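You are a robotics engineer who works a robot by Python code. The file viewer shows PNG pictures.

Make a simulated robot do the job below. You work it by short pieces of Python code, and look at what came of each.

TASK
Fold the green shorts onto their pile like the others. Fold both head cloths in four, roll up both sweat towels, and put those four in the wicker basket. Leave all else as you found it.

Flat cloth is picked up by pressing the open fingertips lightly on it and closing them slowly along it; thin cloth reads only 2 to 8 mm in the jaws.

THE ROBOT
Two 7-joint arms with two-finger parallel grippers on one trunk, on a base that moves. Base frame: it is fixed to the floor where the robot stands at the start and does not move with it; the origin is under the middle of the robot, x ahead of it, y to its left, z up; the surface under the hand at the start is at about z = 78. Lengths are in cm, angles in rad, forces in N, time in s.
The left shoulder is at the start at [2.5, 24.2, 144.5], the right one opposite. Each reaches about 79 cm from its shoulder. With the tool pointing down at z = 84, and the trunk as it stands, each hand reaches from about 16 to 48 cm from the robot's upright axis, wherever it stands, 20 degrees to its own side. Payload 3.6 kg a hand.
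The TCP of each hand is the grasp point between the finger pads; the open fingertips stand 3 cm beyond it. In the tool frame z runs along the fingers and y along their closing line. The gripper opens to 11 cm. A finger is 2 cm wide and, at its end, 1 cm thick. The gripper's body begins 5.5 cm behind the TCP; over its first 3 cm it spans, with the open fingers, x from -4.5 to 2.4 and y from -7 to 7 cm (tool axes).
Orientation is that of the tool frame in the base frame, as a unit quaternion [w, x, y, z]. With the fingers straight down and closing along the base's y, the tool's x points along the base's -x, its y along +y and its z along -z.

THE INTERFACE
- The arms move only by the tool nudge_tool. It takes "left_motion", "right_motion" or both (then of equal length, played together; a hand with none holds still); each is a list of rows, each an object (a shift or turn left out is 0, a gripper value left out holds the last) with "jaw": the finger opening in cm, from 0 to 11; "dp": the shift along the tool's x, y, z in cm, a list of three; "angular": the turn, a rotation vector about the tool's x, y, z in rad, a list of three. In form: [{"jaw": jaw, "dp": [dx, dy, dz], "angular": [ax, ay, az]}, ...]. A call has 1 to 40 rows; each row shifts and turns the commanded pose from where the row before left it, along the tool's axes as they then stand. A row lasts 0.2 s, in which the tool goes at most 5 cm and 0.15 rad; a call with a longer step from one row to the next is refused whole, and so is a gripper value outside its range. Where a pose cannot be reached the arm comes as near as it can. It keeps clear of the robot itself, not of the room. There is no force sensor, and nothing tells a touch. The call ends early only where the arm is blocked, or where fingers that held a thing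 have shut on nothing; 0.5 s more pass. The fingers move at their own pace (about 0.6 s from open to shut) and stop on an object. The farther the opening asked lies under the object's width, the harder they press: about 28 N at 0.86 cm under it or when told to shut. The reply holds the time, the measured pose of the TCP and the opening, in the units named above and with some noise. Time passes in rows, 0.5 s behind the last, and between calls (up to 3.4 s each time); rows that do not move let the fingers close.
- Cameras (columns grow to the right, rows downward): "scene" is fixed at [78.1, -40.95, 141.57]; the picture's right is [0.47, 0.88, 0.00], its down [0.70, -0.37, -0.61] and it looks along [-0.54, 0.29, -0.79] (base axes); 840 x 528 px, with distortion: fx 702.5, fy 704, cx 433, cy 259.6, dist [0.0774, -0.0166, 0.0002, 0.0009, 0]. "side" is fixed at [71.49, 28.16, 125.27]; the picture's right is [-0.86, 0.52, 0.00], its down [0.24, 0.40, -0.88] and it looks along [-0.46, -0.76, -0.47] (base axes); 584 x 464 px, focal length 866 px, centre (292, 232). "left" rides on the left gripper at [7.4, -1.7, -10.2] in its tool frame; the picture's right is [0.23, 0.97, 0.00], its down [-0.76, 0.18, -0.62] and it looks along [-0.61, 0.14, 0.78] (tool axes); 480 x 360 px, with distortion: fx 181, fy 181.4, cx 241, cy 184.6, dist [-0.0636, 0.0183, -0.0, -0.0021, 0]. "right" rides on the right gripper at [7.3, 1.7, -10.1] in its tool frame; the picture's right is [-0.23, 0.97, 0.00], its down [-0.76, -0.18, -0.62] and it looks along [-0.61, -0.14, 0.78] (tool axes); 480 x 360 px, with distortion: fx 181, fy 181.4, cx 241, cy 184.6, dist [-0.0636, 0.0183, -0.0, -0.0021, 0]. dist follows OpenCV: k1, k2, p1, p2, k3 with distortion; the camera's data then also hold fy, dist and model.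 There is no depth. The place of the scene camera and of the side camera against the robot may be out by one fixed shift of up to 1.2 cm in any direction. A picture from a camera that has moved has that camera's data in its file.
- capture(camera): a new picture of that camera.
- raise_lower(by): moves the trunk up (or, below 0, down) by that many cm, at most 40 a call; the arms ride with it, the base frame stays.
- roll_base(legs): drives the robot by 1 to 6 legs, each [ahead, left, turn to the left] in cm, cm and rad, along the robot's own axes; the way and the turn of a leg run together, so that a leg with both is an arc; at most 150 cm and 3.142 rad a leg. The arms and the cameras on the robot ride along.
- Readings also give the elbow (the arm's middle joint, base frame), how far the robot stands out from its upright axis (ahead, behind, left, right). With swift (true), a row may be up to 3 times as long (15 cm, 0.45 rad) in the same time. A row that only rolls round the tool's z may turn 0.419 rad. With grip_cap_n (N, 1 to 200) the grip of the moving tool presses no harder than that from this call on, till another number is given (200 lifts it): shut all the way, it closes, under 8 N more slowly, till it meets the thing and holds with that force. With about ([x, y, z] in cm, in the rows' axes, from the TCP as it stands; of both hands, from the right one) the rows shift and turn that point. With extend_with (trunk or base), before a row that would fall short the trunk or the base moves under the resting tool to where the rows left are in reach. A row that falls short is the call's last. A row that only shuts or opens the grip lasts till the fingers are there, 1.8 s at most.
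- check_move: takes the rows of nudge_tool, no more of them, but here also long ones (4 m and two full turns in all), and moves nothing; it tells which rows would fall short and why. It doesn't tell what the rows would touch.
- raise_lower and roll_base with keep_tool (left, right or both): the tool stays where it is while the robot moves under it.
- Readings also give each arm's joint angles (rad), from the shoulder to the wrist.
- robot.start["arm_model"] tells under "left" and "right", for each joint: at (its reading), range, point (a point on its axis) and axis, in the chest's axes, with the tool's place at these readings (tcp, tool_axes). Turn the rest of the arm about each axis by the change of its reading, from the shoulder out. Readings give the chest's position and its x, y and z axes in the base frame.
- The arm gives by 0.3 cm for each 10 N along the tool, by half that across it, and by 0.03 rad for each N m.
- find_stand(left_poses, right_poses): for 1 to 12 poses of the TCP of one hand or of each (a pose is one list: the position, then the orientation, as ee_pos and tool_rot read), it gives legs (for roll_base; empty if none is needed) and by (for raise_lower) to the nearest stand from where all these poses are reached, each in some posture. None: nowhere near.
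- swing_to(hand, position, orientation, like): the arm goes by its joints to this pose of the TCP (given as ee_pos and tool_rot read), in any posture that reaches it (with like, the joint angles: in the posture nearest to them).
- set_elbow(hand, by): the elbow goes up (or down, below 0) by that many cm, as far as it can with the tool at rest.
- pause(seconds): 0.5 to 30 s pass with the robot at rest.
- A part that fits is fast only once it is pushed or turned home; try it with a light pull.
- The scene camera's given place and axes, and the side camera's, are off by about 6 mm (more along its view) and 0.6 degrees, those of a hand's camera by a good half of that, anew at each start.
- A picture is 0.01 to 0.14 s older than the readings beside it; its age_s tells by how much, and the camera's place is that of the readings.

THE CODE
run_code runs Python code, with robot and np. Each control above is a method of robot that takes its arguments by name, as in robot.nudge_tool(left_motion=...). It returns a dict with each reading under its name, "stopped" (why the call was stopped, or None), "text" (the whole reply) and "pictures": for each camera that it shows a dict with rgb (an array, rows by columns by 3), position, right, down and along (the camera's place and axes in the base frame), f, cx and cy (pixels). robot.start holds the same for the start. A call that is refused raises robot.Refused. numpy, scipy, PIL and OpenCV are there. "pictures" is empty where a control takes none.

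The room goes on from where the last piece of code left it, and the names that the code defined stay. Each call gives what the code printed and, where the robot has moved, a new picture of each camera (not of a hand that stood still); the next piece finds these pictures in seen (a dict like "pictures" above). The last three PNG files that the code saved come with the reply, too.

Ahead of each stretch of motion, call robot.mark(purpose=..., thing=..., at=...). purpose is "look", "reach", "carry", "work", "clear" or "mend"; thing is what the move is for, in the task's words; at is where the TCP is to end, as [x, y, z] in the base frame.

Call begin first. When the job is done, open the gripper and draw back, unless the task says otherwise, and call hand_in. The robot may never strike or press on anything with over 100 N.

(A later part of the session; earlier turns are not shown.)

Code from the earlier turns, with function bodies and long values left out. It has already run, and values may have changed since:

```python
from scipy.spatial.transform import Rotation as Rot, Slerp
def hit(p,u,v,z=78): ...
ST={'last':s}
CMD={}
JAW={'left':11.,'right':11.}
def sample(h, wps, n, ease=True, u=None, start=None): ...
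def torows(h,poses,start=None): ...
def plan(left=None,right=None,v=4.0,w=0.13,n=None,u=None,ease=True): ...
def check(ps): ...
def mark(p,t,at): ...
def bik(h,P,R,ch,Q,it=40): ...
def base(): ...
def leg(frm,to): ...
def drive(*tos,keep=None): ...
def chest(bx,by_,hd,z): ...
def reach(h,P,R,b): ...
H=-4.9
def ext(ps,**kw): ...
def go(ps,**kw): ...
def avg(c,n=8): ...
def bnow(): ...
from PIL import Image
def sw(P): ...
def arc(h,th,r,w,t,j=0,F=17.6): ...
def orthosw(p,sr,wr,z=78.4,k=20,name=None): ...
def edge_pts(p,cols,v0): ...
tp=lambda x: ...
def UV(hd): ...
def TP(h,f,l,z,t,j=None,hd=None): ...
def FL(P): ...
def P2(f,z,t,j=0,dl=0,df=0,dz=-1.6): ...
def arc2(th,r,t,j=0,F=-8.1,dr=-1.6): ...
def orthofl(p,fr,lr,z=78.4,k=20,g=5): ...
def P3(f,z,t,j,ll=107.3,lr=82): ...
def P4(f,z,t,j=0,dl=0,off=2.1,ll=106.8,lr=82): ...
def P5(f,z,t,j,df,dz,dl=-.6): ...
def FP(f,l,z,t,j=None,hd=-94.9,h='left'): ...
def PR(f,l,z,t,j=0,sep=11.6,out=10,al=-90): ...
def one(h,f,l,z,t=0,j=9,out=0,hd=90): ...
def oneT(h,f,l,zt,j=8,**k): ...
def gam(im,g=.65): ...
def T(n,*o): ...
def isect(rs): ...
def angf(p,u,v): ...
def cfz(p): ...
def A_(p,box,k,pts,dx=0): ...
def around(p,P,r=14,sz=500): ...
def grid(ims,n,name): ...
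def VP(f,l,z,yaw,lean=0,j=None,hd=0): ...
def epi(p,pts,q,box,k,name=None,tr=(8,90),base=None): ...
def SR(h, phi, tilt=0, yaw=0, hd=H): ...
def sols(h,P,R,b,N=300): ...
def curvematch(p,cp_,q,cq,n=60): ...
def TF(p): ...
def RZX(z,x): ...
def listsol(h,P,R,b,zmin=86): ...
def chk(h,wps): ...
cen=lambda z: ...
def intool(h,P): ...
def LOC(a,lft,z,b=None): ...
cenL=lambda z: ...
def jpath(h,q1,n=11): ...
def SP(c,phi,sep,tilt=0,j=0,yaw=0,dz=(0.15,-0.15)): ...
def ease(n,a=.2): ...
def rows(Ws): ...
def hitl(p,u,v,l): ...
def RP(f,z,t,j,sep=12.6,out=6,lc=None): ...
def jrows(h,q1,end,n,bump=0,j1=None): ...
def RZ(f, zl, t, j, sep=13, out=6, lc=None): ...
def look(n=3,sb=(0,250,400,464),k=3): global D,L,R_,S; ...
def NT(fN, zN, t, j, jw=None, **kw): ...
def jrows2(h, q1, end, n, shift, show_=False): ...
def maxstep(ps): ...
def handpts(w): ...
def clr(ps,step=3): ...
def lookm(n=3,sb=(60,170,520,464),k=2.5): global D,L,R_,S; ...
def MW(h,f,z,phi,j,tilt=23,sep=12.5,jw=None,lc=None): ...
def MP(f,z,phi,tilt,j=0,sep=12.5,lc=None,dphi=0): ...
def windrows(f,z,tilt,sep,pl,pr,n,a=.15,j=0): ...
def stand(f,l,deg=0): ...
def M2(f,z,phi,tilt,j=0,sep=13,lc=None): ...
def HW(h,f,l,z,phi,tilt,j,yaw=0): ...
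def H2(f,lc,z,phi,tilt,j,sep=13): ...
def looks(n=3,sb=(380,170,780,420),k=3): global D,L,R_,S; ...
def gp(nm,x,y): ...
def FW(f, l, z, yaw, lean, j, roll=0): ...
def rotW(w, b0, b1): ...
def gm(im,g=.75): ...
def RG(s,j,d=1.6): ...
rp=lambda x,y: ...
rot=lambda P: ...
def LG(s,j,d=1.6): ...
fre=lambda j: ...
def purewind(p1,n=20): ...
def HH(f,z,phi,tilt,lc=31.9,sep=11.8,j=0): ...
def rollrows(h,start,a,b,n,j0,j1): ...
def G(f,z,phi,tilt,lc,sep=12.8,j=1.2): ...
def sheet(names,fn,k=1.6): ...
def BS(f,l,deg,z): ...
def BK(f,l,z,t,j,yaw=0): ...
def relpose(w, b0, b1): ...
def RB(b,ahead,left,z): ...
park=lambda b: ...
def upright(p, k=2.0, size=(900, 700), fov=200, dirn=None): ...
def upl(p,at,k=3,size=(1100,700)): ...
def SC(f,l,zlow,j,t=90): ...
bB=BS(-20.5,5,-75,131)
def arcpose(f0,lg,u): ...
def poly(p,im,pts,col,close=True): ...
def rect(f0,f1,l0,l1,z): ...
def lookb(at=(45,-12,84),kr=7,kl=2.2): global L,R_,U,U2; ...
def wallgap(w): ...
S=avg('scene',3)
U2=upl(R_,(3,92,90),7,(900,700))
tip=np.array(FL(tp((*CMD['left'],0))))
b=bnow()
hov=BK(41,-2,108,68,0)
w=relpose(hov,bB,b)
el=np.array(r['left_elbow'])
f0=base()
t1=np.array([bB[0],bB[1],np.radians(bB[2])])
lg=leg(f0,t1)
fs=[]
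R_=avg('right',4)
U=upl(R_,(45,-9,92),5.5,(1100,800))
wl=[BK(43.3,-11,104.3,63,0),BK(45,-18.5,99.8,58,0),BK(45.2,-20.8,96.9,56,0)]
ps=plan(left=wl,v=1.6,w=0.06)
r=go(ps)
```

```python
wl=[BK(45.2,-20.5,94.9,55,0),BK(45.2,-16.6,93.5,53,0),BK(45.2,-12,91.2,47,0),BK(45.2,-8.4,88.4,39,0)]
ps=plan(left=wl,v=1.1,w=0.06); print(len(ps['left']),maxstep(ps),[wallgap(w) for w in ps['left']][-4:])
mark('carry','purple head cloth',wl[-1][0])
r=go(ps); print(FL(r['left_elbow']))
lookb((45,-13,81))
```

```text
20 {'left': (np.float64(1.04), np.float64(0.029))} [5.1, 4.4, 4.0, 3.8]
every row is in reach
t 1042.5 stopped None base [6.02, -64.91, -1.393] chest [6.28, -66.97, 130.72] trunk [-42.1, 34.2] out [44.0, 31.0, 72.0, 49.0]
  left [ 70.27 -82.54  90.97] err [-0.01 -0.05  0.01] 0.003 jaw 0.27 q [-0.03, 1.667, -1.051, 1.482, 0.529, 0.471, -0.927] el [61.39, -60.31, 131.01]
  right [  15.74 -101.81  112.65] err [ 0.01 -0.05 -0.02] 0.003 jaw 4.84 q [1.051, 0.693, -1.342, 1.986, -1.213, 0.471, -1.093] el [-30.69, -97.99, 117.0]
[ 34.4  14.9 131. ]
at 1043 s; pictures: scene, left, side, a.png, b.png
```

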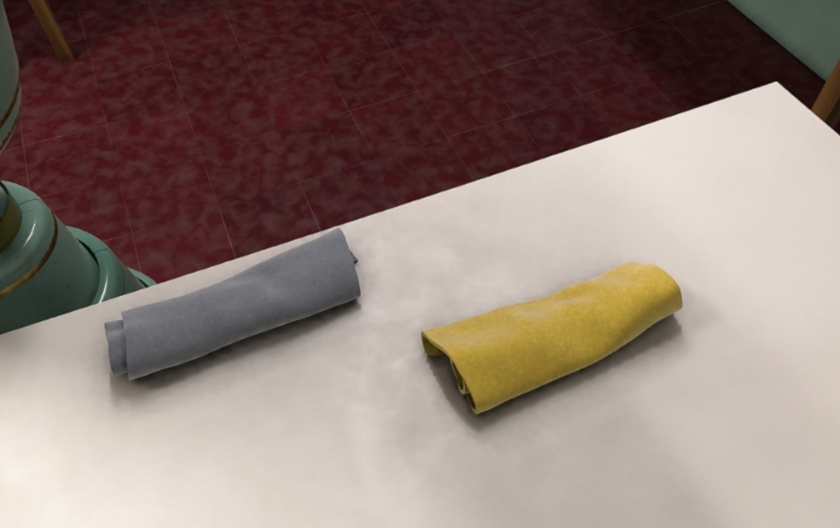

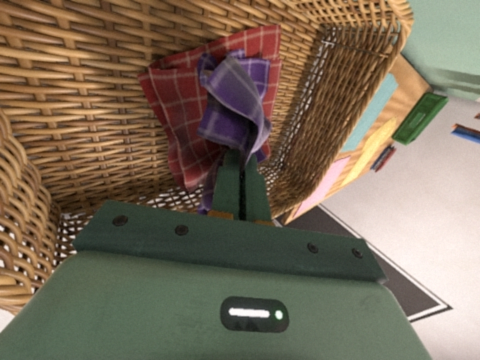

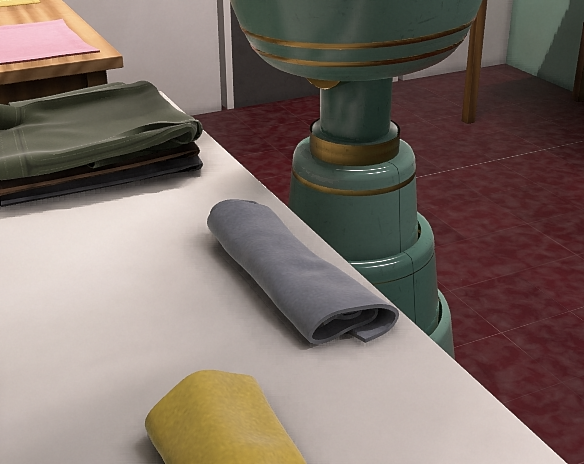

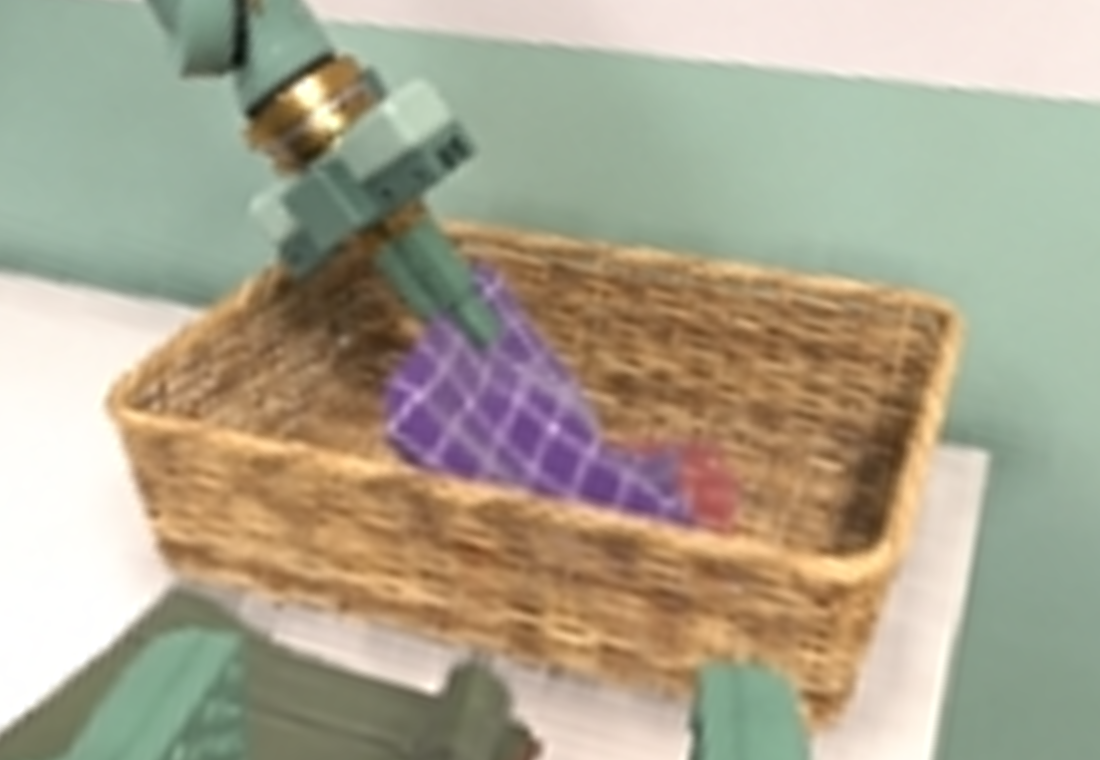

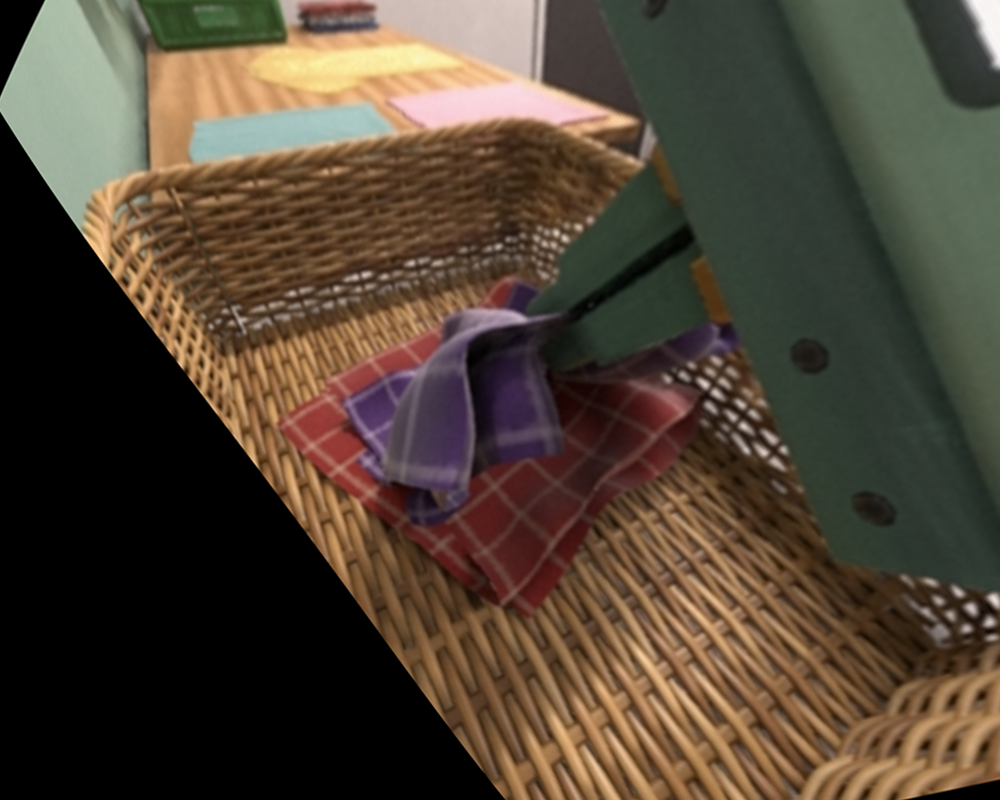

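```python
L=avg('left',8)
U3=upl(L,(51,-12,82),6,(1000,900)); Image.fromarray(U3['rgb']).save('b.png')
print([FL(hit(U2,*uv,79.8)) for uv in ((410,520),(440,525),(465,500),(345,403),(385,378),(365,462))])
```

```text
[array([51.7, -9.4, 79.8]), array([50.6, -8.5, 79.8]), array([49. , -9.1, 79.8]), array([ 52.2, -18.1,  79.8]), array([ 49.6, -19. ,  79.8]), array([ 52.5, -13.5,  79.8])]
at 1043 s; pictures: b.png
```

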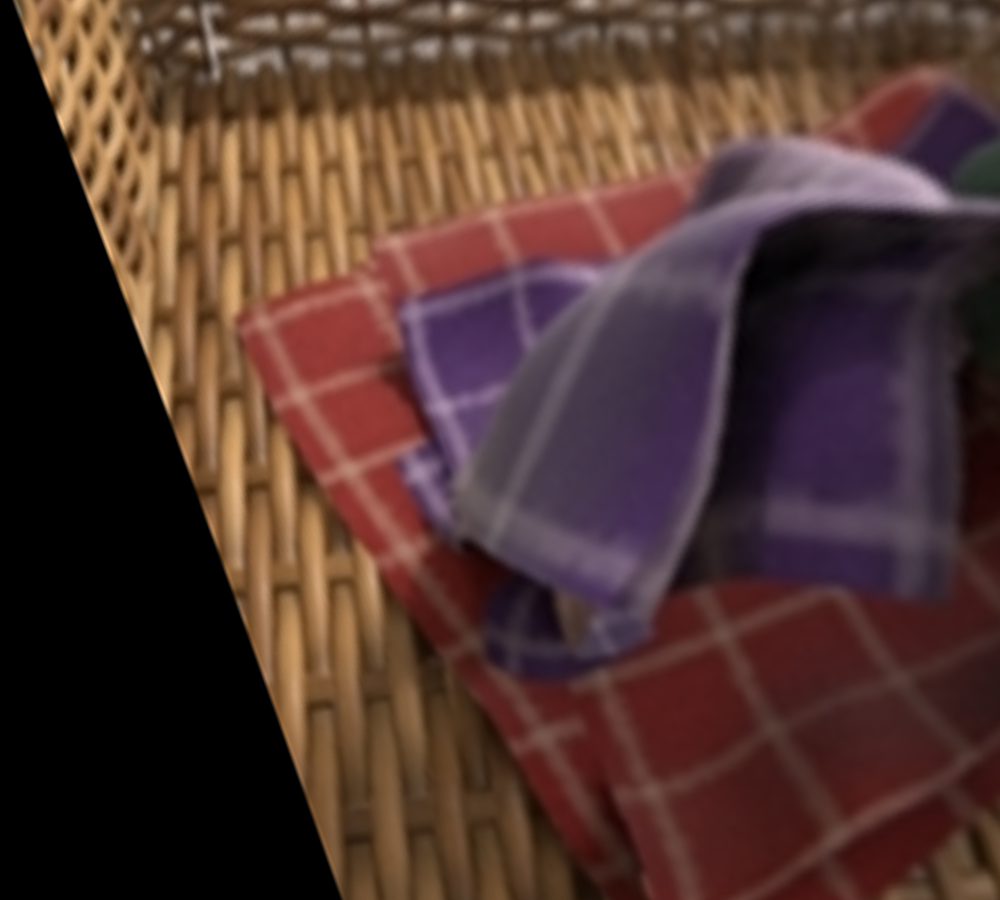

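```python
wl=[BK(45.2,-5.9,85.8,31,0),BK(45.0,-4.6,83.6,26,0),BK(44.8,-4.2,82.2,23,0)]
ps=plan(left=wl,v=0.9,w=0.06); print(len(ps['left']),maxstep(ps),[wallgap(w) for w in ps['left']])
for w in (BK(44.8,-4.2,82.2,20,0),BK(44.8,-4.2,82.2,16,0),BK(44.8,-4.2,83,20,0),BK(44.8,-3.5,83.5,18,0),BK(44.8,-5,82,22,0)): print(wallgap(w))
```

```text
12 {'left': (np.float64(0.82), np.float64(0.029))} [3.7, 3.4, 2.9, 2.5, 1.9, 1.5, 0.9, 0.6, 0.3, 0.1, 0.0, 0.0]
0.4
0.9
0.5
0.7
0.9
at 1043 s; pictures: none, as the robot has not moved
```

```python
def wallgap(w):
    P,R,j=w; j=j or 0
    pts=[[x,y,z] for x in(-4.5,2.4) for y,z in((7,-5.5),(-7,-5.5),(7,-8.5),(-7,-8.5),(5.6,-11.8),(-5.6,-11.8),(5,-5.5),(-5,-5.5))]+[[x,y,z] for x in(6,9.2) for y in(-3.4,0) for z in(-8.5,-12)]+[[sx,sy*(j/2+1.5),z] for sx in(-1,1) for sy in(-1,1) for z in(0,-3)]+[[sx,sy*(j/2+1),3.1] for sx in(-1,1) for sy in(-1,1)]
    F=np.array([FL(x) for x in P+R.apply(pts)]); t=np.clip((F[:,2]-78.8)/9.5,0,1)
    d=np.min([4.4+1.7*t-F[:,1],F[:,1]+28.3+2*t,F[:,0]-34.2+1.4*t,57+1.2*t-F[:,0]],0)
    d=np.where(F[:,2]>89,np.where(d>0,np.hypot(d,F[:,2]-89),F[:,2]-89),d); return round(float(d.min()),1)
wl=[BK(45.2,-5.9,86.2,30,0),BK(45.0,-4.2,84.4,21,0),BK(44.8,-3.6,83.3,16,0)]
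ps=plan(left=wl,v=0.9,w=0.06); print(len(ps['left']),maxstep(ps),[wallgap(w) for w in ps['left']])
assert min(wallgap(w) for w in ps['left'])>0.7
mark('carry','purple head cloth',wl[-1][0])
r=go(ps); print(FL(r['left_elbow']))
lookb((45,-9,80))
```

```text
11 {'left': (np.float64(0.85), np.float64(0.047))} [3.9, 3.5, 2.8, 2.4, 2.0, 1.6, 1.4, 1.3, 1.1, 1.0, 1.0]
every row is in reach
t 1045.2 stopped None base [6.02, -64.91, -1.393] chest [6.29, -66.95, 130.74] trunk [-42.1, 34.2] out [44.0, 31.0, 72.0, 49.0]
  left [ 70.21 -78.77  86.38] err [ 0.01 -0.01 -0.05] 0.003 jaw 0.27 q [-0.88, 1.688, -0.215, 1.457, -0.63, 0.305, 0.326] el [61.72, -62.98, 130.1]
  right [  15.75 -101.8   112.65] err [ 0.02 -0.04 -0.02] 0.003 jaw 4.84 q [1.051, 0.693, -1.342, 1.984, -1.213, 0.471, -1.093] el [-30.69, -97.99, 117.0]
[ 35.   12.2 130.1]
at 1045 s; pictures: scene, left, side, a.png, b.png
```

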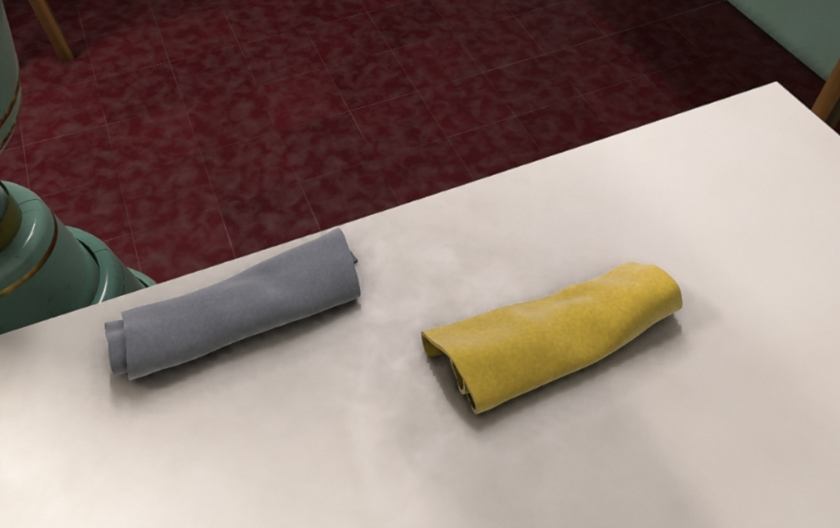

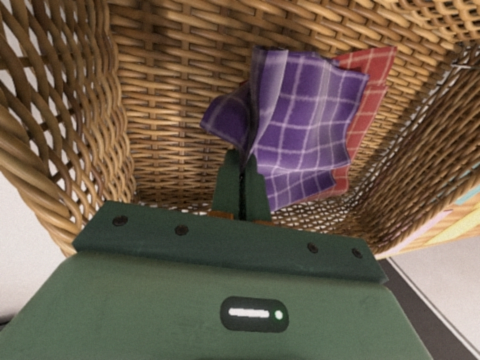

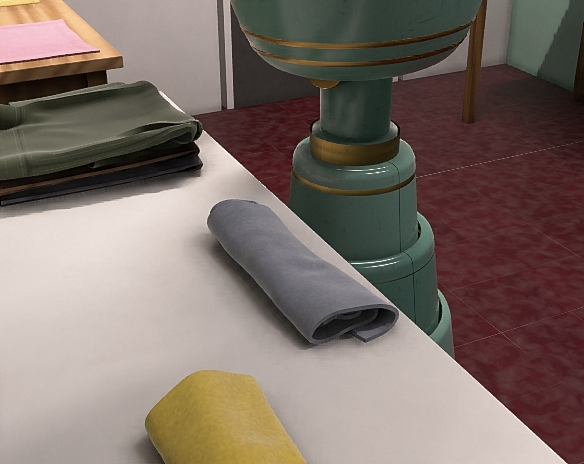

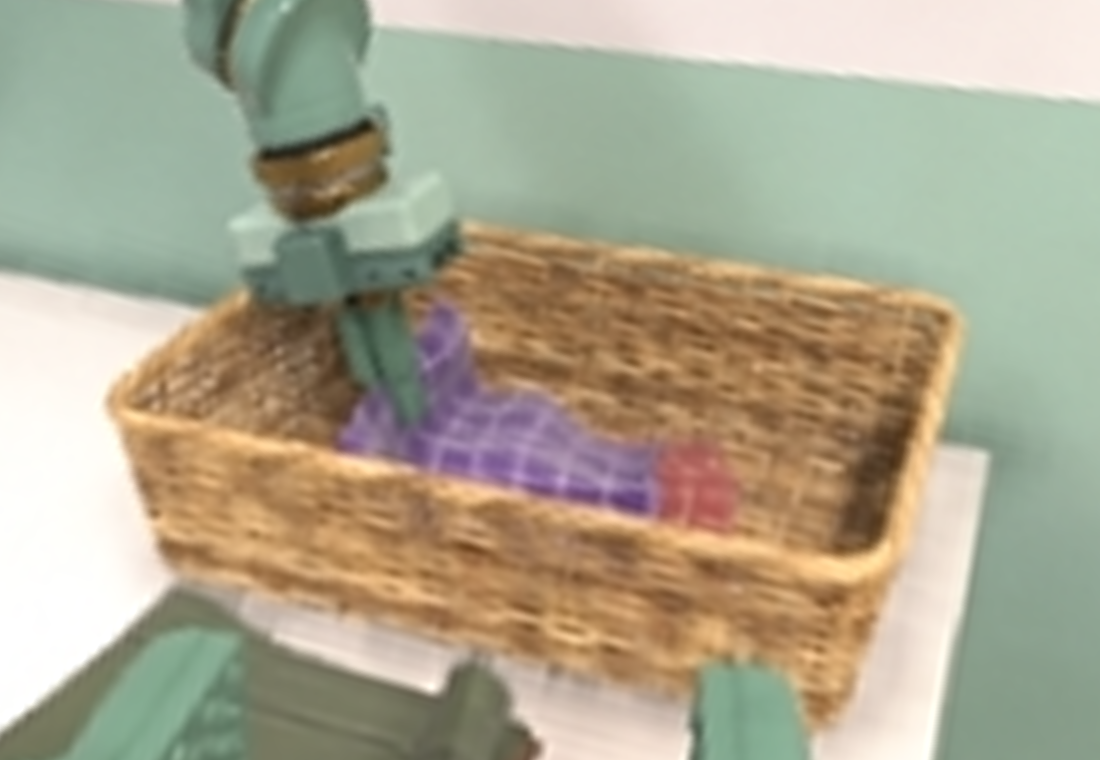

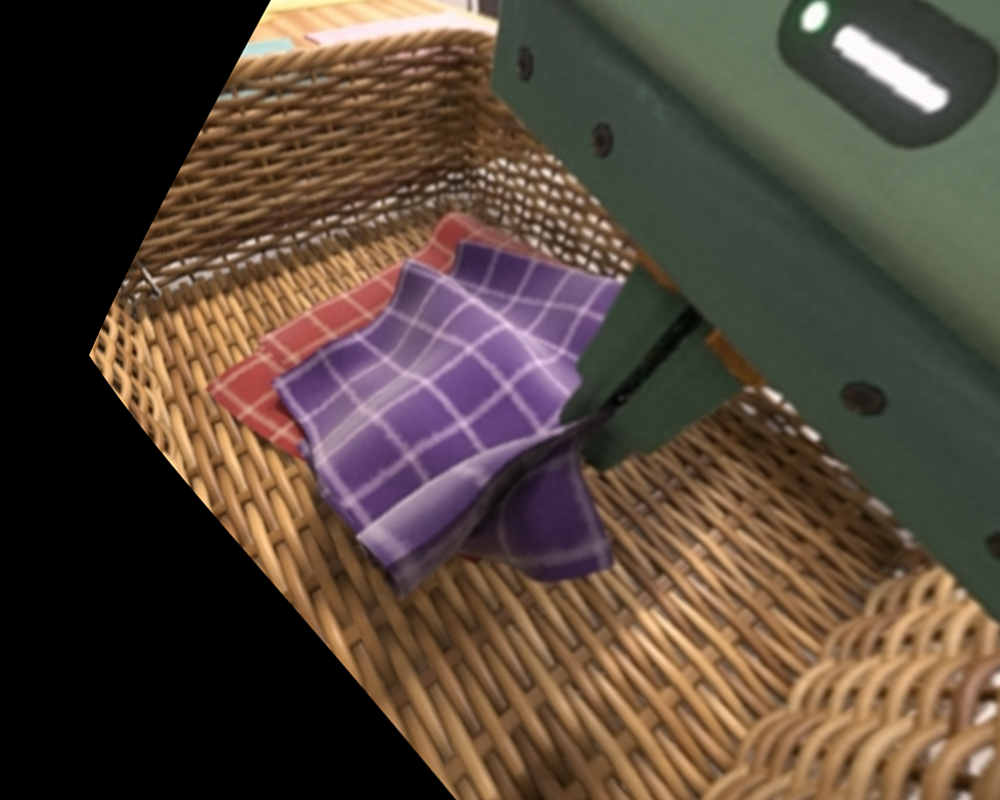

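```python
p0={'left':[BK(44.8,-3.1,83.35,14.5,1.3),BK(44.8,-2.4,83.35,13,2.6),BK(44.8,-1.7,83.3,11.5,3.6),BK(44.8,-1.1,83.3,10,4),BK(44.8,-0.5,83.4,9,4)]}
wl=[BK(44.8,-0.1,84.6,9,4),BK(44.6,-0.6,88,12,4),BK(44,-4,93.5,24,5)]
ps=ext(p0,left=wl,v=1.4,w=0.06); print(len(ps['left']),maxstep(ps)); print([wallgap(w) for w in ps['left']])
assert min(wallgap(w) for w in ps['left'])>0.7
mark('clear','purple head cloth',wl[-1][0])
r=go(ps)
lookb((45,-11,79),kl=2.6)
Image.fromarray(orthofl(L,(28,62),(-34,10),z=79.8,k=22)).save('c.png')
```

```text
16 {'left': (np.float64(1.32), np.float64(0.043))}
[1.1, 1.3, 1.5, 1.7, 1.9, 2.1, 2.1, 2.3, 2.5, 3.1, 3.9, 4.8, 5.7, 6.7, 7.4, 7.6]
every row is in reach
t 1048.7 stopped None base [6.02, -64.91, -1.393] chest [6.27, -66.98, 130.74] trunk [-42.1, 34.2] out [44.0, 31.0, 71.0, 49.0]
  left [ 69.46 -78.74  96.46] err [ 0.05 -0.05 -0.02] 0.004 jaw 4.86 q [0.159, 1.909, -1.19, 1.724, -0.223, 0.314, -0.054] el [60.31, -59.3, 138.51]
  right [  15.76 -101.83  112.62] err [ 0.03 -0.07 -0.05] 0.003 jaw 4.84 q [1.049, 0.693, -1.342, 1.984, -1.213, 0.471, -1.093] el [-30.61, -98.01, 117.0]
at 1049 s; pictures: scene, left, side, a.png, b.png, c.png
```

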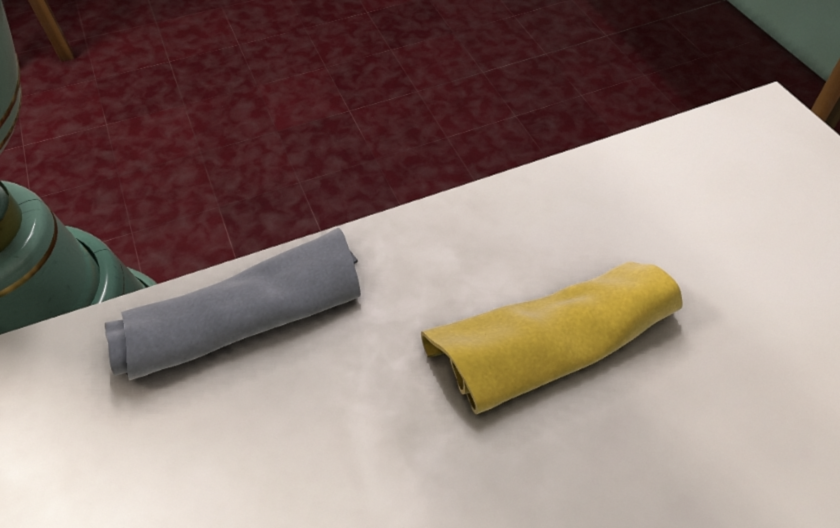

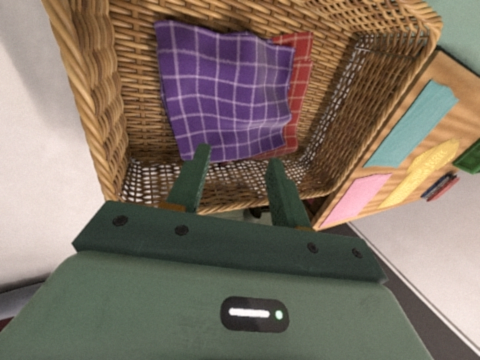

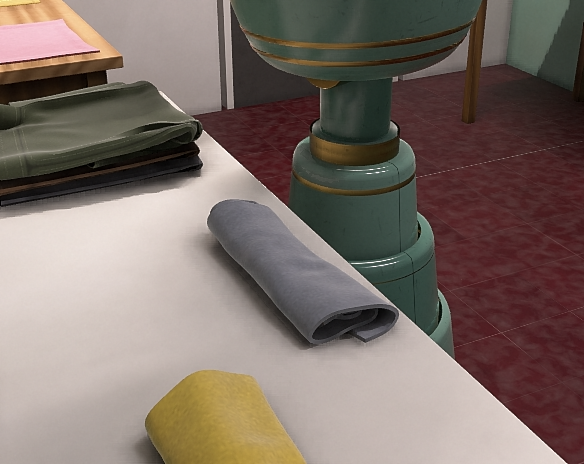

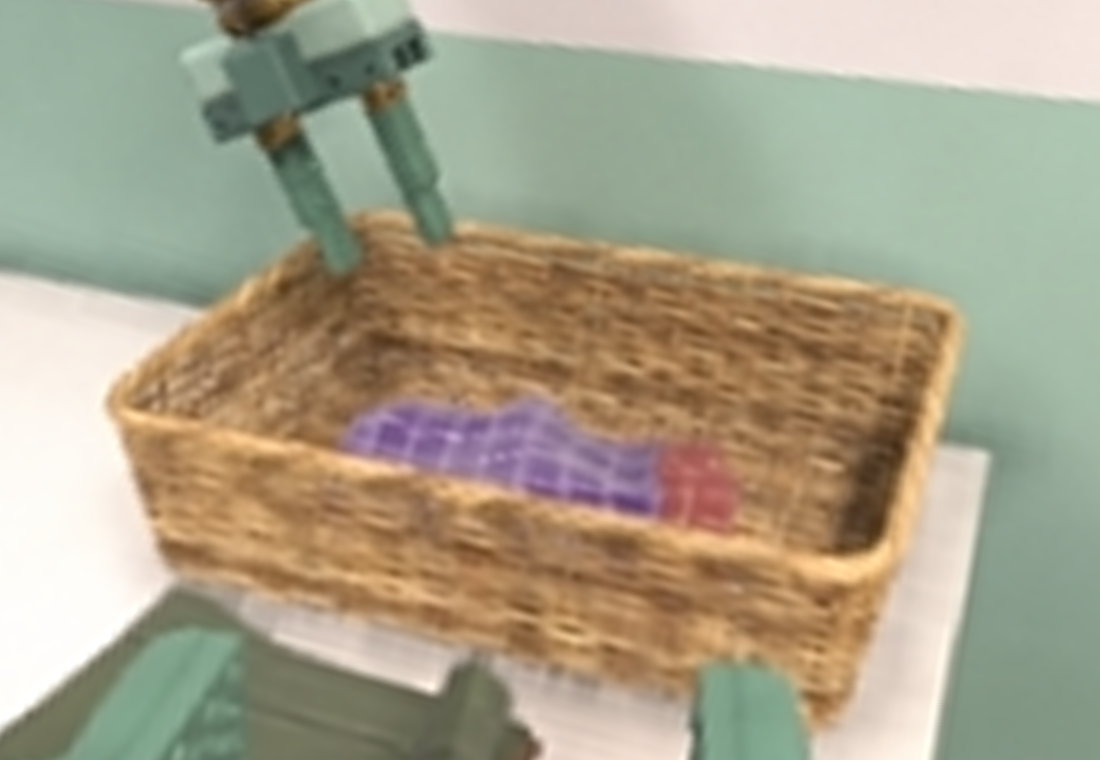

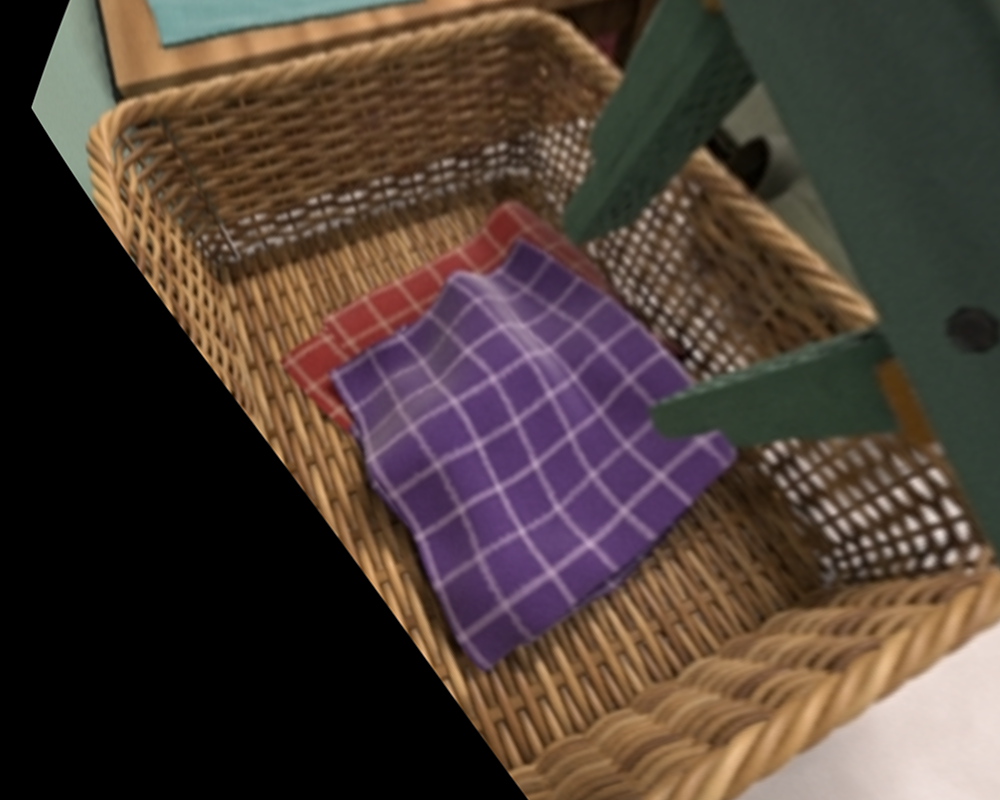

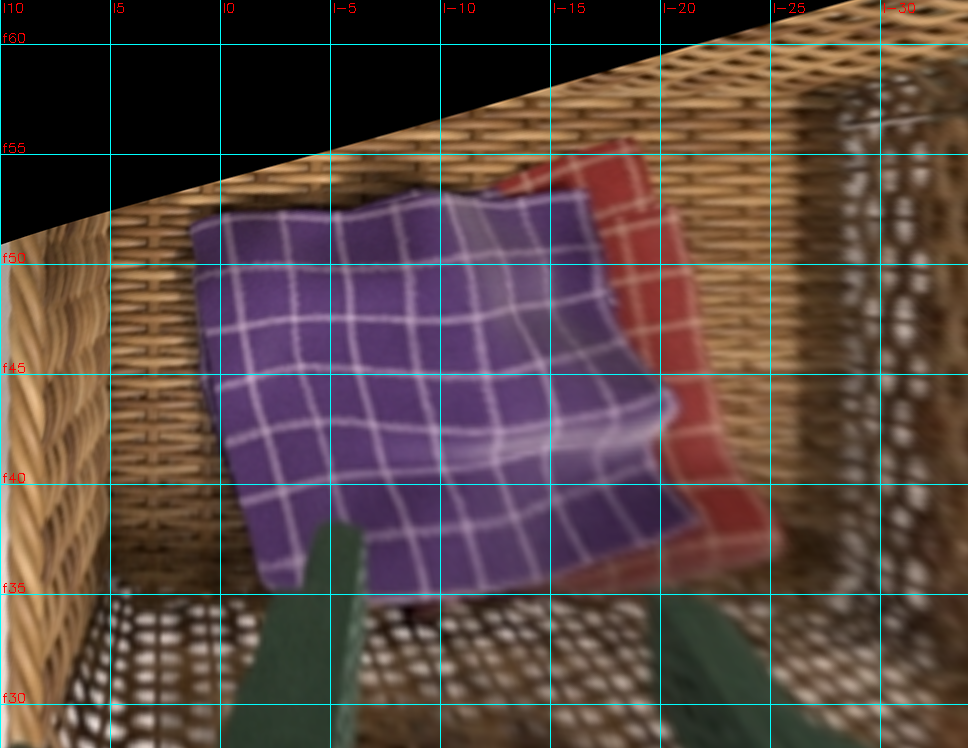

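```python
S=avg('scene',4); Lpur=L
Image.fromarray(orthofl(S,(-8,28),(14,82),z=80.3,k=18)).save('a.png')
b=bnow(); print(np.round(b,1))
for tilt in (60,75,88):
    w=HW('left',2.7,32,78.7,0,tilt,9); print('tilt',tilt,round(reach('left',w[0],w[1],b),1))
    Q,pts=sols('left',w[0],w[1],b,400); i=np.where((Q[:,5]>0))[0]; i=i[np.argsort(pts[i,3,2])]
    if len(i):
        for j in i[np.linspace(0,len(i)-1,5).astype(int)]: print('    ',np.round(Q[j],2),FL(pts[j,3]))
for tilt in (75,85):
    w=HW('left',50.3,-11,81.3,0,tilt,2); print('basket tilt',tilt,round(reach('left',w[0],w[1],b),1),wallgap((w[0],w[1],6.5)))
    w=HW('left',53,-11,86,0,tilt,2); print('   touch',round(reach('left',w[0],w[1],b),1),wallgap(w))
    Q,pts=sols('left',w[0],w[1],b,400); i=np.where((Q[:,5]>0)&(pts[:,3,2]>110))[0]; i=i[np.argsort(pts[i,3,2])]
    if len(i):
        for j in i[np.linspace(0,len(i)-1,4).astype(int)]: print('    ',np.round(Q[j],2),FL(pts[j,3]))
```

```text
[  6.  -64.9 -79.8 130.7]
tilt 60 48.4
     [-0.22  0.69 -2.44  1.47  1.32  2.14  1.69] [ 19.5  21.3 107.1]
     [-0.41  0.81 -2.09  1.47  1.26  1.87  1.76] [ 21.1  24.6 110.6]
     [-0.64  0.86 -1.73  1.47  1.18  1.64  1.83] [ 21.3  27.6 113.9]
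     [-0.93  0.85 -1.29  1.47  1.07  1.38  1.93] [ 20.2  31.1 117.7]
     [1.85 2.47 2.48 1.47 0.78 0.98 2.19] [ 15.2  35.8 123.1]
tilt 75 43.0
     [-0.1   0.8  -2.43  1.75  1.63  1.85  1.69] [ 23.1  18.8 108.3]
     [-0.45  0.96 -1.9   1.75  1.57  1.52  1.68] [ 24.5  24.2 113.6]
     [-0.5   0.97 -1.84  1.75  1.56  1.48  1.68] [ 24.5  24.8 114.2]
     [-0.84  0.97 -1.38  1.75  1.52  1.24  1.69] [ 23.6  28.6 118. ]
     [-1.03  0.94 -1.12  1.75  1.5   1.1   1.7 ] [ 22.4  30.7 120.2]
tilt 88 39.1
     [-0.07  0.93 -2.29  1.93  1.93  1.58  1.61] [ 25.8  18.2 110.6]
     [-0.14  0.96 -2.19  1.93  1.93  1.53  1.58] [ 26.   19.3 111.6]
     [-0.44  1.03 -1.8   1.93  1.92  1.35  1.5 ] [ 26.2  23.3 115. ]
     [-0.79  1.03 -1.35  1.93  1.93  1.17  1.42] [ 25.2  27.2 118.3]
     [-1.05  0.98 -1.02  1.93  1.95  1.02  1.35] [ 23.5  30.1 120.9]
basket tilt 75 55.3 0.9
   touch 55.4 2.7
     [ 0.76  0.44  1.39  1.    2.19  1.93 -2.25] [ 24.2  -5.3 110. ]
     [ 0.06  1.18 -0.16  1.   -1.95  1.22 -1.18] [ 32.6  12.2 118.1]
     [ 0.36  1.35 -0.83  1.   -1.48  0.97 -1.14] [ 34.3  10.9 122.6]
     [ 1.33  1.37 -2.16  1.   -0.92  0.76 -1.26] [ 35.3   7.7 126.4]
basket tilt 85 55.9 1.1
   touch 56.1 2.7
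     [ 0.77  0.45  1.25  0.94  2.09  1.91 -2.12] [ 24.3  -5.7 110.5]
     [ 0.29  1.15 -0.33  0.94 -2.2   1.41 -1.16] [ 32.8   9.2 117.8]
     [ 0.59  1.29 -0.97  0.94 -1.78  1.18 -1.07] [ 34.3   8.3 121.8]
     [ 1.52  1.24 -2.45  0.94 -1.    0.86 -1.14] [ 35.2   3.8 126.9]
at 1049 s; pictures: a.png
```

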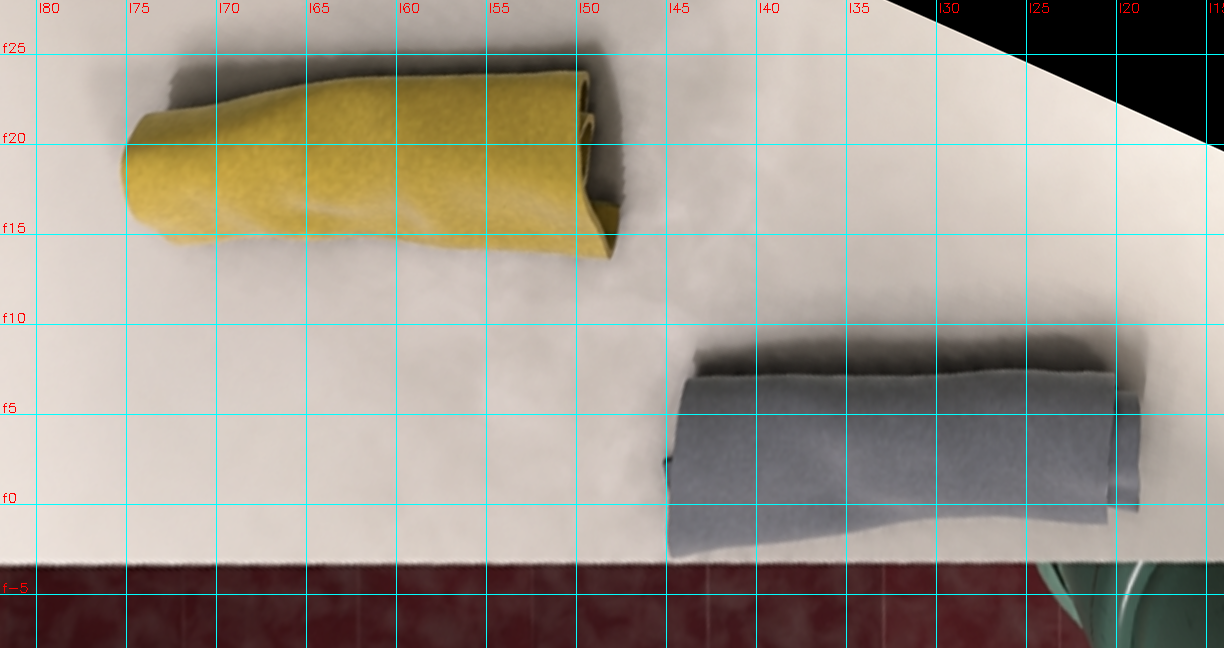

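```python
def RG(f,l,z,tilt,j,yaw=0): return HW('left',f,l,z,180,tilt,j,yaw)
wl=[HW('left',34,10,94.5,120,68,6.5),HW('left',17,28,92,160,68,8.6),RG(4.5,32.5,87,70,9.8),RG(3.2,32.3,84.2,72,9.8)]
ps=plan(left=wl,v=2.8,w=0.11); print(len(ps['left']),maxstep(ps)); check(ps)
b=bnow(); print([round(reach('left',w[0],w[1],b)) for w in ps['left']])
# follow the joints along the path, from the present posture
def follow(h,ps,step=2):
    b=bnow(); ch=chest(b[0],b[1],np.radians(b[2]),b[3]); Q=np.array([ST['last'][h+'_joint angles']])
    for i,w in enumerate(ps[h]):
        Q,e,pts=bik(h,w[0],w[1],ch,Q,it=12)
        if i%step==0 or i==len(ps[h])-1: print(i,np.round(Q[0],2),round(float(e[0]),2),FL(pts[0,3]))
follow('left',ps,3)
```

```text
27 {'left': (np.float64(2.71), np.float64(0.074))}
left hand would fall short: row 17, 18, 19, 20, 21, 22, 23, 24, 25, 26 (row 17: joint 2, 3 at its end (1 is at the shoulder); short by 2.5 cm and 0.07 rad; another posture of the arm reaches the last pose; with extend_with the robot looks for a place from which the rows are in reach)
[43, 42, 41, 40, 38, 37, 36, 36, 35, 34, 34, 34, 34, 34, 35, 35, 36, 36, 36, 37, 37, 38, 39, 40, 40, 40, 41]
0 [ 0.24  1.93 -1.28  1.75 -0.18  0.31 -0.1 ] 0.0 [ 33.3  15.7 138.9]
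3 [ 0.46  2.02 -1.57  1.91 -0.02  0.25 -0.14] 0.0 [ 31.5  18.9 140.8]
6 [ 0.66  2.14 -1.86  2.04  0.09  0.21 -0.17] 0.0 [ 28.8  23.  142.2]
9 [ 0.83  2.27 -2.13  2.12  0.14  0.21 -0.2 ] 0.0 [ 25.4  27.  142.8]
12 [ 0.95  2.4  -2.39  2.13  0.14  0.26 -0.25] 0.0 [ 21.4  30.6 142.8]
15 [ 1.05  2.52 -2.57  2.09  0.12  0.34 -0.27] 1.93 [ 17.5  33.2 142.3]
18 [ 1.12  2.57 -2.57  2.08  0.05  0.37 -0.22] 10.74 [ 15.9  34.4 141.2]
21 [ 1.16  2.57 -2.57  2.15  0.26  0.34 -0.47] 22.23 [ 15.8  34.8 140.2]
24 [ 1.24  2.57 -2.57  2.25  0.69  0.27 -0.94] 32.7 [ 15.6  35.5 138.5]
26 [ 1.26  2.57 -2.57  2.28  1.05  0.29 -1.35] 35.62 [ 15.6  35.6 138. ]
at 1049 s; pictures: scene, side
```

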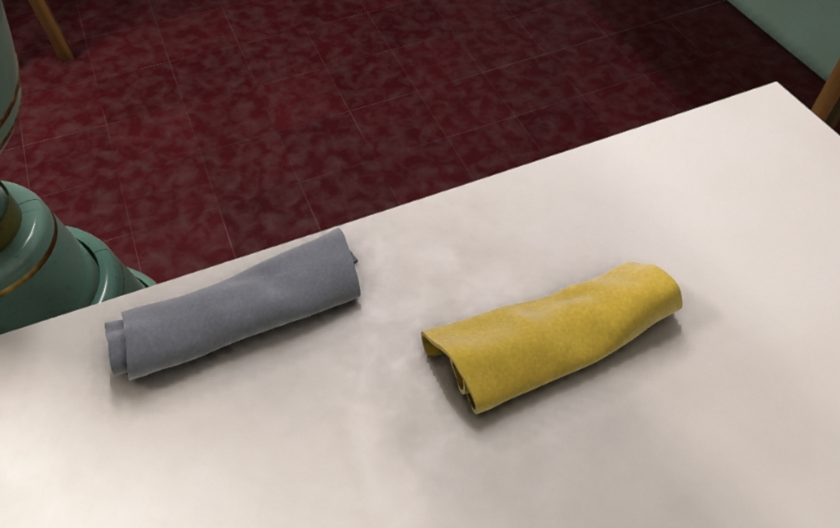

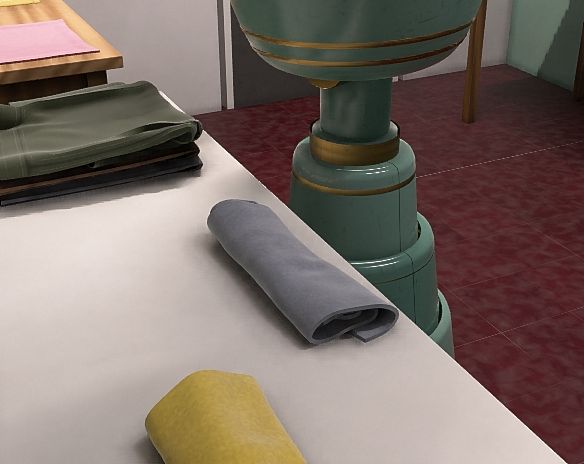

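```python
def RG(f,l,z,tilt,j,yaw=0): return HW('left',f,l,z,0,tilt,j,yaw)
def simpath(h,wps,b,start,q0,n=20,step=3):
    sv=dict(CMD),dict(JAW); CMD[h]=start[:2]; JAW[h]=start[2]
    try: x=sample(h,wps,n)
    finally: CMD.update(sv[0]); JAW.update(sv[1])
    ch=chest(b[0],b[1],np.radians(b[2]),b[3]); Q=np.array([q0])
    for i,w in enumerate(x):
        Q,e,pts=bik(h,w[0],w[1],ch,Q,it=12)
        if i%step==0 or i==n-1: print(i,np.round(Q[0],2),round(float(e[0]),2),FL(pts[0,3]),FL(tp(w)))
    return Q[0]
bY=BS(-42,31,-70,130.7)
st=relpose((*CMD['left'],5),bnow(),bY); print(FL(tp(st)))
q=simpath('left',[HW('left',9,31,91,35,72,8.5),RG(3.6,32.2,85.5,75,9.8),RG(3.2,32,78.7,75,9.8)],bY,st,ST['last']['left_joint angles'])
f0=base(); lg=leg(f0,np.array([bY[0],bY[1],np.radians(bY[2])])); print(lg)
print([FL(tp(relpose((*CMD['left'],5),bnow(),arcpose(f0,lg,u)))).tolist() for u in (0,.25,.5,.75,1)],handpts((*CMD['left'],5))[:,2].min())
```

```text
[22.9 27.  93.7]
0 [ 0.23  1.92 -1.26  1.75 -0.2   0.31 -0.11] 0.0 [ 10.6  45.6 138.8] [22.6 27.1 93.6]
3 [ 0.32  1.96 -1.38  1.91 -0.28  0.2  -0.29] 0.0 [  9.9  46.7 139.8] [18.3 28.4 93.4]
6 [ 0.32  1.99 -1.44  2.05 -0.4   0.06 -0.44] 0.0 [  9.5  47.  140.3] [13.9 29.7 92.6]
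9 [ 0.18  1.98 -1.4   2.17 -0.51 -0.11 -0.56] 0.0 [ 10.1  45.6 140.4] [10.1 30.7 91.5]
12 [-0.07  1.95 -1.26  2.24 -0.52 -0.31 -0.76] 0.0 [ 11.3  43.1 139.2] [ 6.6 31.6 89.9]
15 [-0.37  1.84 -1.04  2.24 -0.39 -0.48 -1.13] 0.0 [ 12.5  41.7 135.3] [ 3.9 32.2 86.6]
18 [-0.52  1.57 -0.82  2.04 -0.13 -0.46 -1.57] 0.0 [ 11.8  45.2 127.6] [ 3.2 32.  79.6]
19 [-0.51  1.54 -0.82  2.02 -0.1  -0.45 -1.62] 0.0 [ 11.5  45.6 126.8] [ 3.2 32.  78.9]
[-30.784867558417076, -13.001489751606522, 0.08574839025624703]
[[44.0, -4.0, 93.7], [39.0, 3.9, 93.7], [33.8, 11.7, 93.7], [28.4, 19.4, 93.6], [22.9, 27.0, 93.7]] 92.22642174923472
at 1049 s; pictures: none, as the robot has not moved
```

```python
for bY in (BS(-51,26.5,-30,130.7),BS(-56,31,-45,130.7)):
    st=relpose((*CMD['left'],5),bnow(),bY); print(FL(tp(st)))
    q=simpath('left',[HW('left',4.5,37,90.5,10,72,8.5,yaw=10),RG(3.2,32.2,85.5,74,9.8),RG(3.2,32,78.7,74,9.8)],bY,st,ST['last']['left_joint angles'])
    f0=base(); lg=leg(f0,np.array([bY[0],bY[1],np.radians(bY[2])])); print(lg)
    print([FL(tp(relpose((*CMD['left'],5),bnow(),arcpose(f0,lg,u)))).tolist() for u in (0,.25,.5,.75,1)])
```

```text
[ 1.3 65.1 93.7]
0 [ 0.21  1.92 -1.23  1.74 -0.21  0.31 -0.1 ] 0.0 [-19.8  71.4 138.6] [ 1.4 64.7 93.7]
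3 [ 0.03  1.9  -0.98  1.8  -0.45  0.28 -0.15] 0.0 [-17.9  70.4 138.2] [ 2.4 59.2 93.6]
6 [-0.32  1.9  -0.57  1.84 -0.74  0.27 -0.17] 0.0 [-15.   68.3 137.6] [ 3.3 52.9 93.2]
9 [-0.7   1.98 -0.16  1.84 -0.95  0.27 -0.24] 0.0 [-11.3  64.8 137.1] [ 3.8 46.7 92.5]
12 [-0.97  2.14  0.11  1.81 -1.06  0.28 -0.4 ] 0.0 [ -7.8  59.6 136.6] [ 4.3 40.6 91.5]
15 [-1.15  2.33  0.3   1.72 -1.12  0.29 -0.61] 1.61 [ -5.   53.2 135.4] [ 3.9 34.1 88.9]
18 [-1.15  2.48  0.31  1.58 -0.82  0.13 -0.93] 17.26 [ -4.3  48.7 136.4] [ 3.2 32.  79.9]
19 [-1.15  2.49  0.31  1.57 -0.73  0.11 -1.  ] 18.83 [ -4.2  48.4 136.5] [ 3.2 32.  78.9]
[-36.20087341796887, -11.867513505045471, 0.783880091053979]
[[44.0, -4.0, 93.7], [38.7, 16.1, 93.7], [29.5, 34.8, 93.6], [16.9, 51.4, 93.7], [1.3, 65.1, 93.7]]
[ 4.5 54.8 93.7]
0 [ 0.22  1.92 -1.24  1.74 -0.21  0.32 -0.11] 0.0 [-14.3  66.4 138.6] [ 4.5 54.6 93.6]
3 [ 0.14  1.9  -1.11  1.75 -0.4   0.33 -0.22] 0.0 [-13.5  65.7 138.2] [ 4.6 51.8 93.5]
6 [-0.04  1.87 -0.87  1.76 -0.67  0.34 -0.3 ] 0.0 [-12.1  64.4 137.4] [ 4.7 47.9 93.1]
9 [-0.32  1.85 -0.53  1.77 -0.99  0.37 -0.33] 0.0 [-10.5  62.7 136.2] [ 4.7 43.7 92.4]
12 [-0.71  1.86 -0.09  1.75 -1.26  0.43 -0.4 ] 0.0 [ -8.6  60.2 134.7] [ 4.6 39.2 91.3]
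15 [-1.14  2.03  0.28  1.68 -1.26  0.38 -0.61] 0.0 [ -5.7  54.  133. ] [ 3.6 33.5 88.2]
18 [-1.15  2.2   0.31  1.54 -0.7   0.17 -1.09] 16.39 [ -4.8  48.8 134.4] [ 3.2 32.  79.8]
19 [-1.15  2.22  0.3   1.53 -0.57  0.15 -1.21] 17.91 [ -4.7  48.4 134.5] [ 3.2 32.  78.9]
[-40.32472292951438, -18.355180185977012, 0.5220807032548296]
[[44.0, -4.0, 93.7], [37.1, 12.5, 93.7], [28.1, 28.0, 93.7], [17.2, 42.2, 93.7], [4.5, 54.8, 93.7]]
at 1049 s; pictures: none, as the robot has not moved
```

```python
def tryseq(bY,wps,n=8):
    b=bnow(); rel=[relpose(w,bb,b) for w,bb in wps]
    x=[]; st=CMD['left']
    for w in rel:
        x+=sample('left',[w],n if len(rel)*n<=40 else 40//len(rel),ease=False,start=st); st=w[:2]
    r=robot.check_move(left_motion=torows('left',x)); print(np.round(FL([bY[0],bY[1],0])[:2],1),round(bY[2]-H),r['text'])
b=bnow()
for bY in (BS(-51,26.5,-30,130.7),BS(-56,31,-45,130.7),BS(-58,40,-65,130.7),BS(-50,36,-60,130.7),BS(-42,31,-70,130.7)):
    for tilt in (74,62):
        tryseq(bY,[(RG(3.2,32.2,88,tilt,9.8),bY),(RG(3.2,32,78.7,tilt,9.8),bY),(RG(3.2,32,90,tilt,2),bY),(RG(43,-9,95,tilt,2),b),(RG(53,-11,86,tilt,2),b),(RG(50,-11,81.3,tilt,2),b)])
bY=BS(-56,31,-45,130.7); w=RG(3.2,32,78.7,74,9.8); _=listsol('left',w[0],w[1],bY)
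```

```text
[-51.   26.5] -30 left hand would fall short: row 6, 7, 8, 9, 10, 11, 12, 13, 14, 15, 16, 17, 29, 30, 31, 32, 33, 34, 35, 36 (row 6: joint 1, 2 at its end (1 is at the shoulder); short by 2.6 cm and 0.175 rad; another posture of the arm reaches the last pose; with extend_with the robot looks for a place from which the rows are in reach)
[-51.   26.5] -30 every row is in reach
[-56.  31.] -45 left hand would fall short: row 7, 8, 9, 10, 11, 12, 13, 14, 15, 16, 29, 30, 31, 32, 33, 34, 35, 36 (row 7: joint 1 at its end (1 is at the shoulder); short by 1.2 cm and 0.0 rad; another posture of the arm reaches the last pose; with extend_with the robot looks for a place from which the rows are in reach)
[-56.  31.] -45 every row is in reach
[-58.  40.] -65 left hand would fall short: row 9, 10, 11, 12, 13, 14, 29, 30, 31, 32, 33, 34, 35, 36 (row 9: joint 1 at its end (1 is at the shoulder); short by 0.7 cm and 0.0 rad; another posture of the arm reaches the last pose; with extend_with the robot looks for a place from which the rows are in reach)
[-58.  40.] -65 every row is in reach
[-50.  36.] -60 left hand would fall short: row 10, 11, 12, 13, 14, 29, 30, 31, 32, 33, 34, 35, 36 (row 10: joint 1 at its end (1 is at the shoulder); short by 1.7 cm and 0.0 rad; another posture of the arm reaches the last pose; with extend_with the robot looks for a place from which the rows are in reach)
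[-50.  36.] -60 left hand would fall short: row 9, 10, 11, 12, 13, 14 (row 9: joint 1 at its end (1 is at the shoulder); short by 0.4 cm and 0.0 rad; another posture of the arm reaches the last pose; with extend_with the robot looks for a place from which the rows are in reach)
[-42.  31.] -70 left hand would fall short: row 29, 30, 31, 32, 33, 34, 35, 36 (row 29: joint 1 at its end (1 is at the shoulder); short by 0.7 cm and 0.0 rad; another posture of the arm reaches the last pose; with extend_with the robot looks for a place from which the rows are in reach)
[-42.  31.] -70 every row is in reach
    -1 [ 0.29  0.13  0.62  1.39  0.89 -1.95  2.37] el [-25.4  42.5 101. ]
    -1 [ 0.52 -0.09  1.02  1.39  0.5  -1.97  2.04] el [-25.3  34.1 103. ]
    -1 [ 0.14  0.78 -0.22  1.39  1.39 -1.37  2.71] el [-17.4  56.8 108.1]
    -1 [ 1.08 -0.17  1.84  1.39 -0.33 -1.59  1.33] el [-19.   24.8 113. ]
    -1 [ 1.43  1.02 -2.41  1.39  2.1  -0.35  2.49] el [ -5.4  50.9 124.6]
    1 [ 0.29  0.12  0.63  1.39  2.75  1.95 -2.05] el [-25.4  42.4 101. ]
    1 [ 0.14  0.77 -0.2   1.39 -2.54  1.38 -1.22] el [-17.5  56.7 107.9]
    1 [ 0.25  0.95 -0.54  1.39 -2.28  1.15 -1.03] el [-14.1  58.  112. ]
    1 [ 1.21 -0.12  2.04  1.39  1.78  1.44 -2.8 ] el [-16.7  24.4 116.1]
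    1 [ 1.47  1.   -2.48  1.39 -1.12  0.32 -0.88] el [ -5.2  50.1 125. ]
at 1049 s; pictures: scene, side
```

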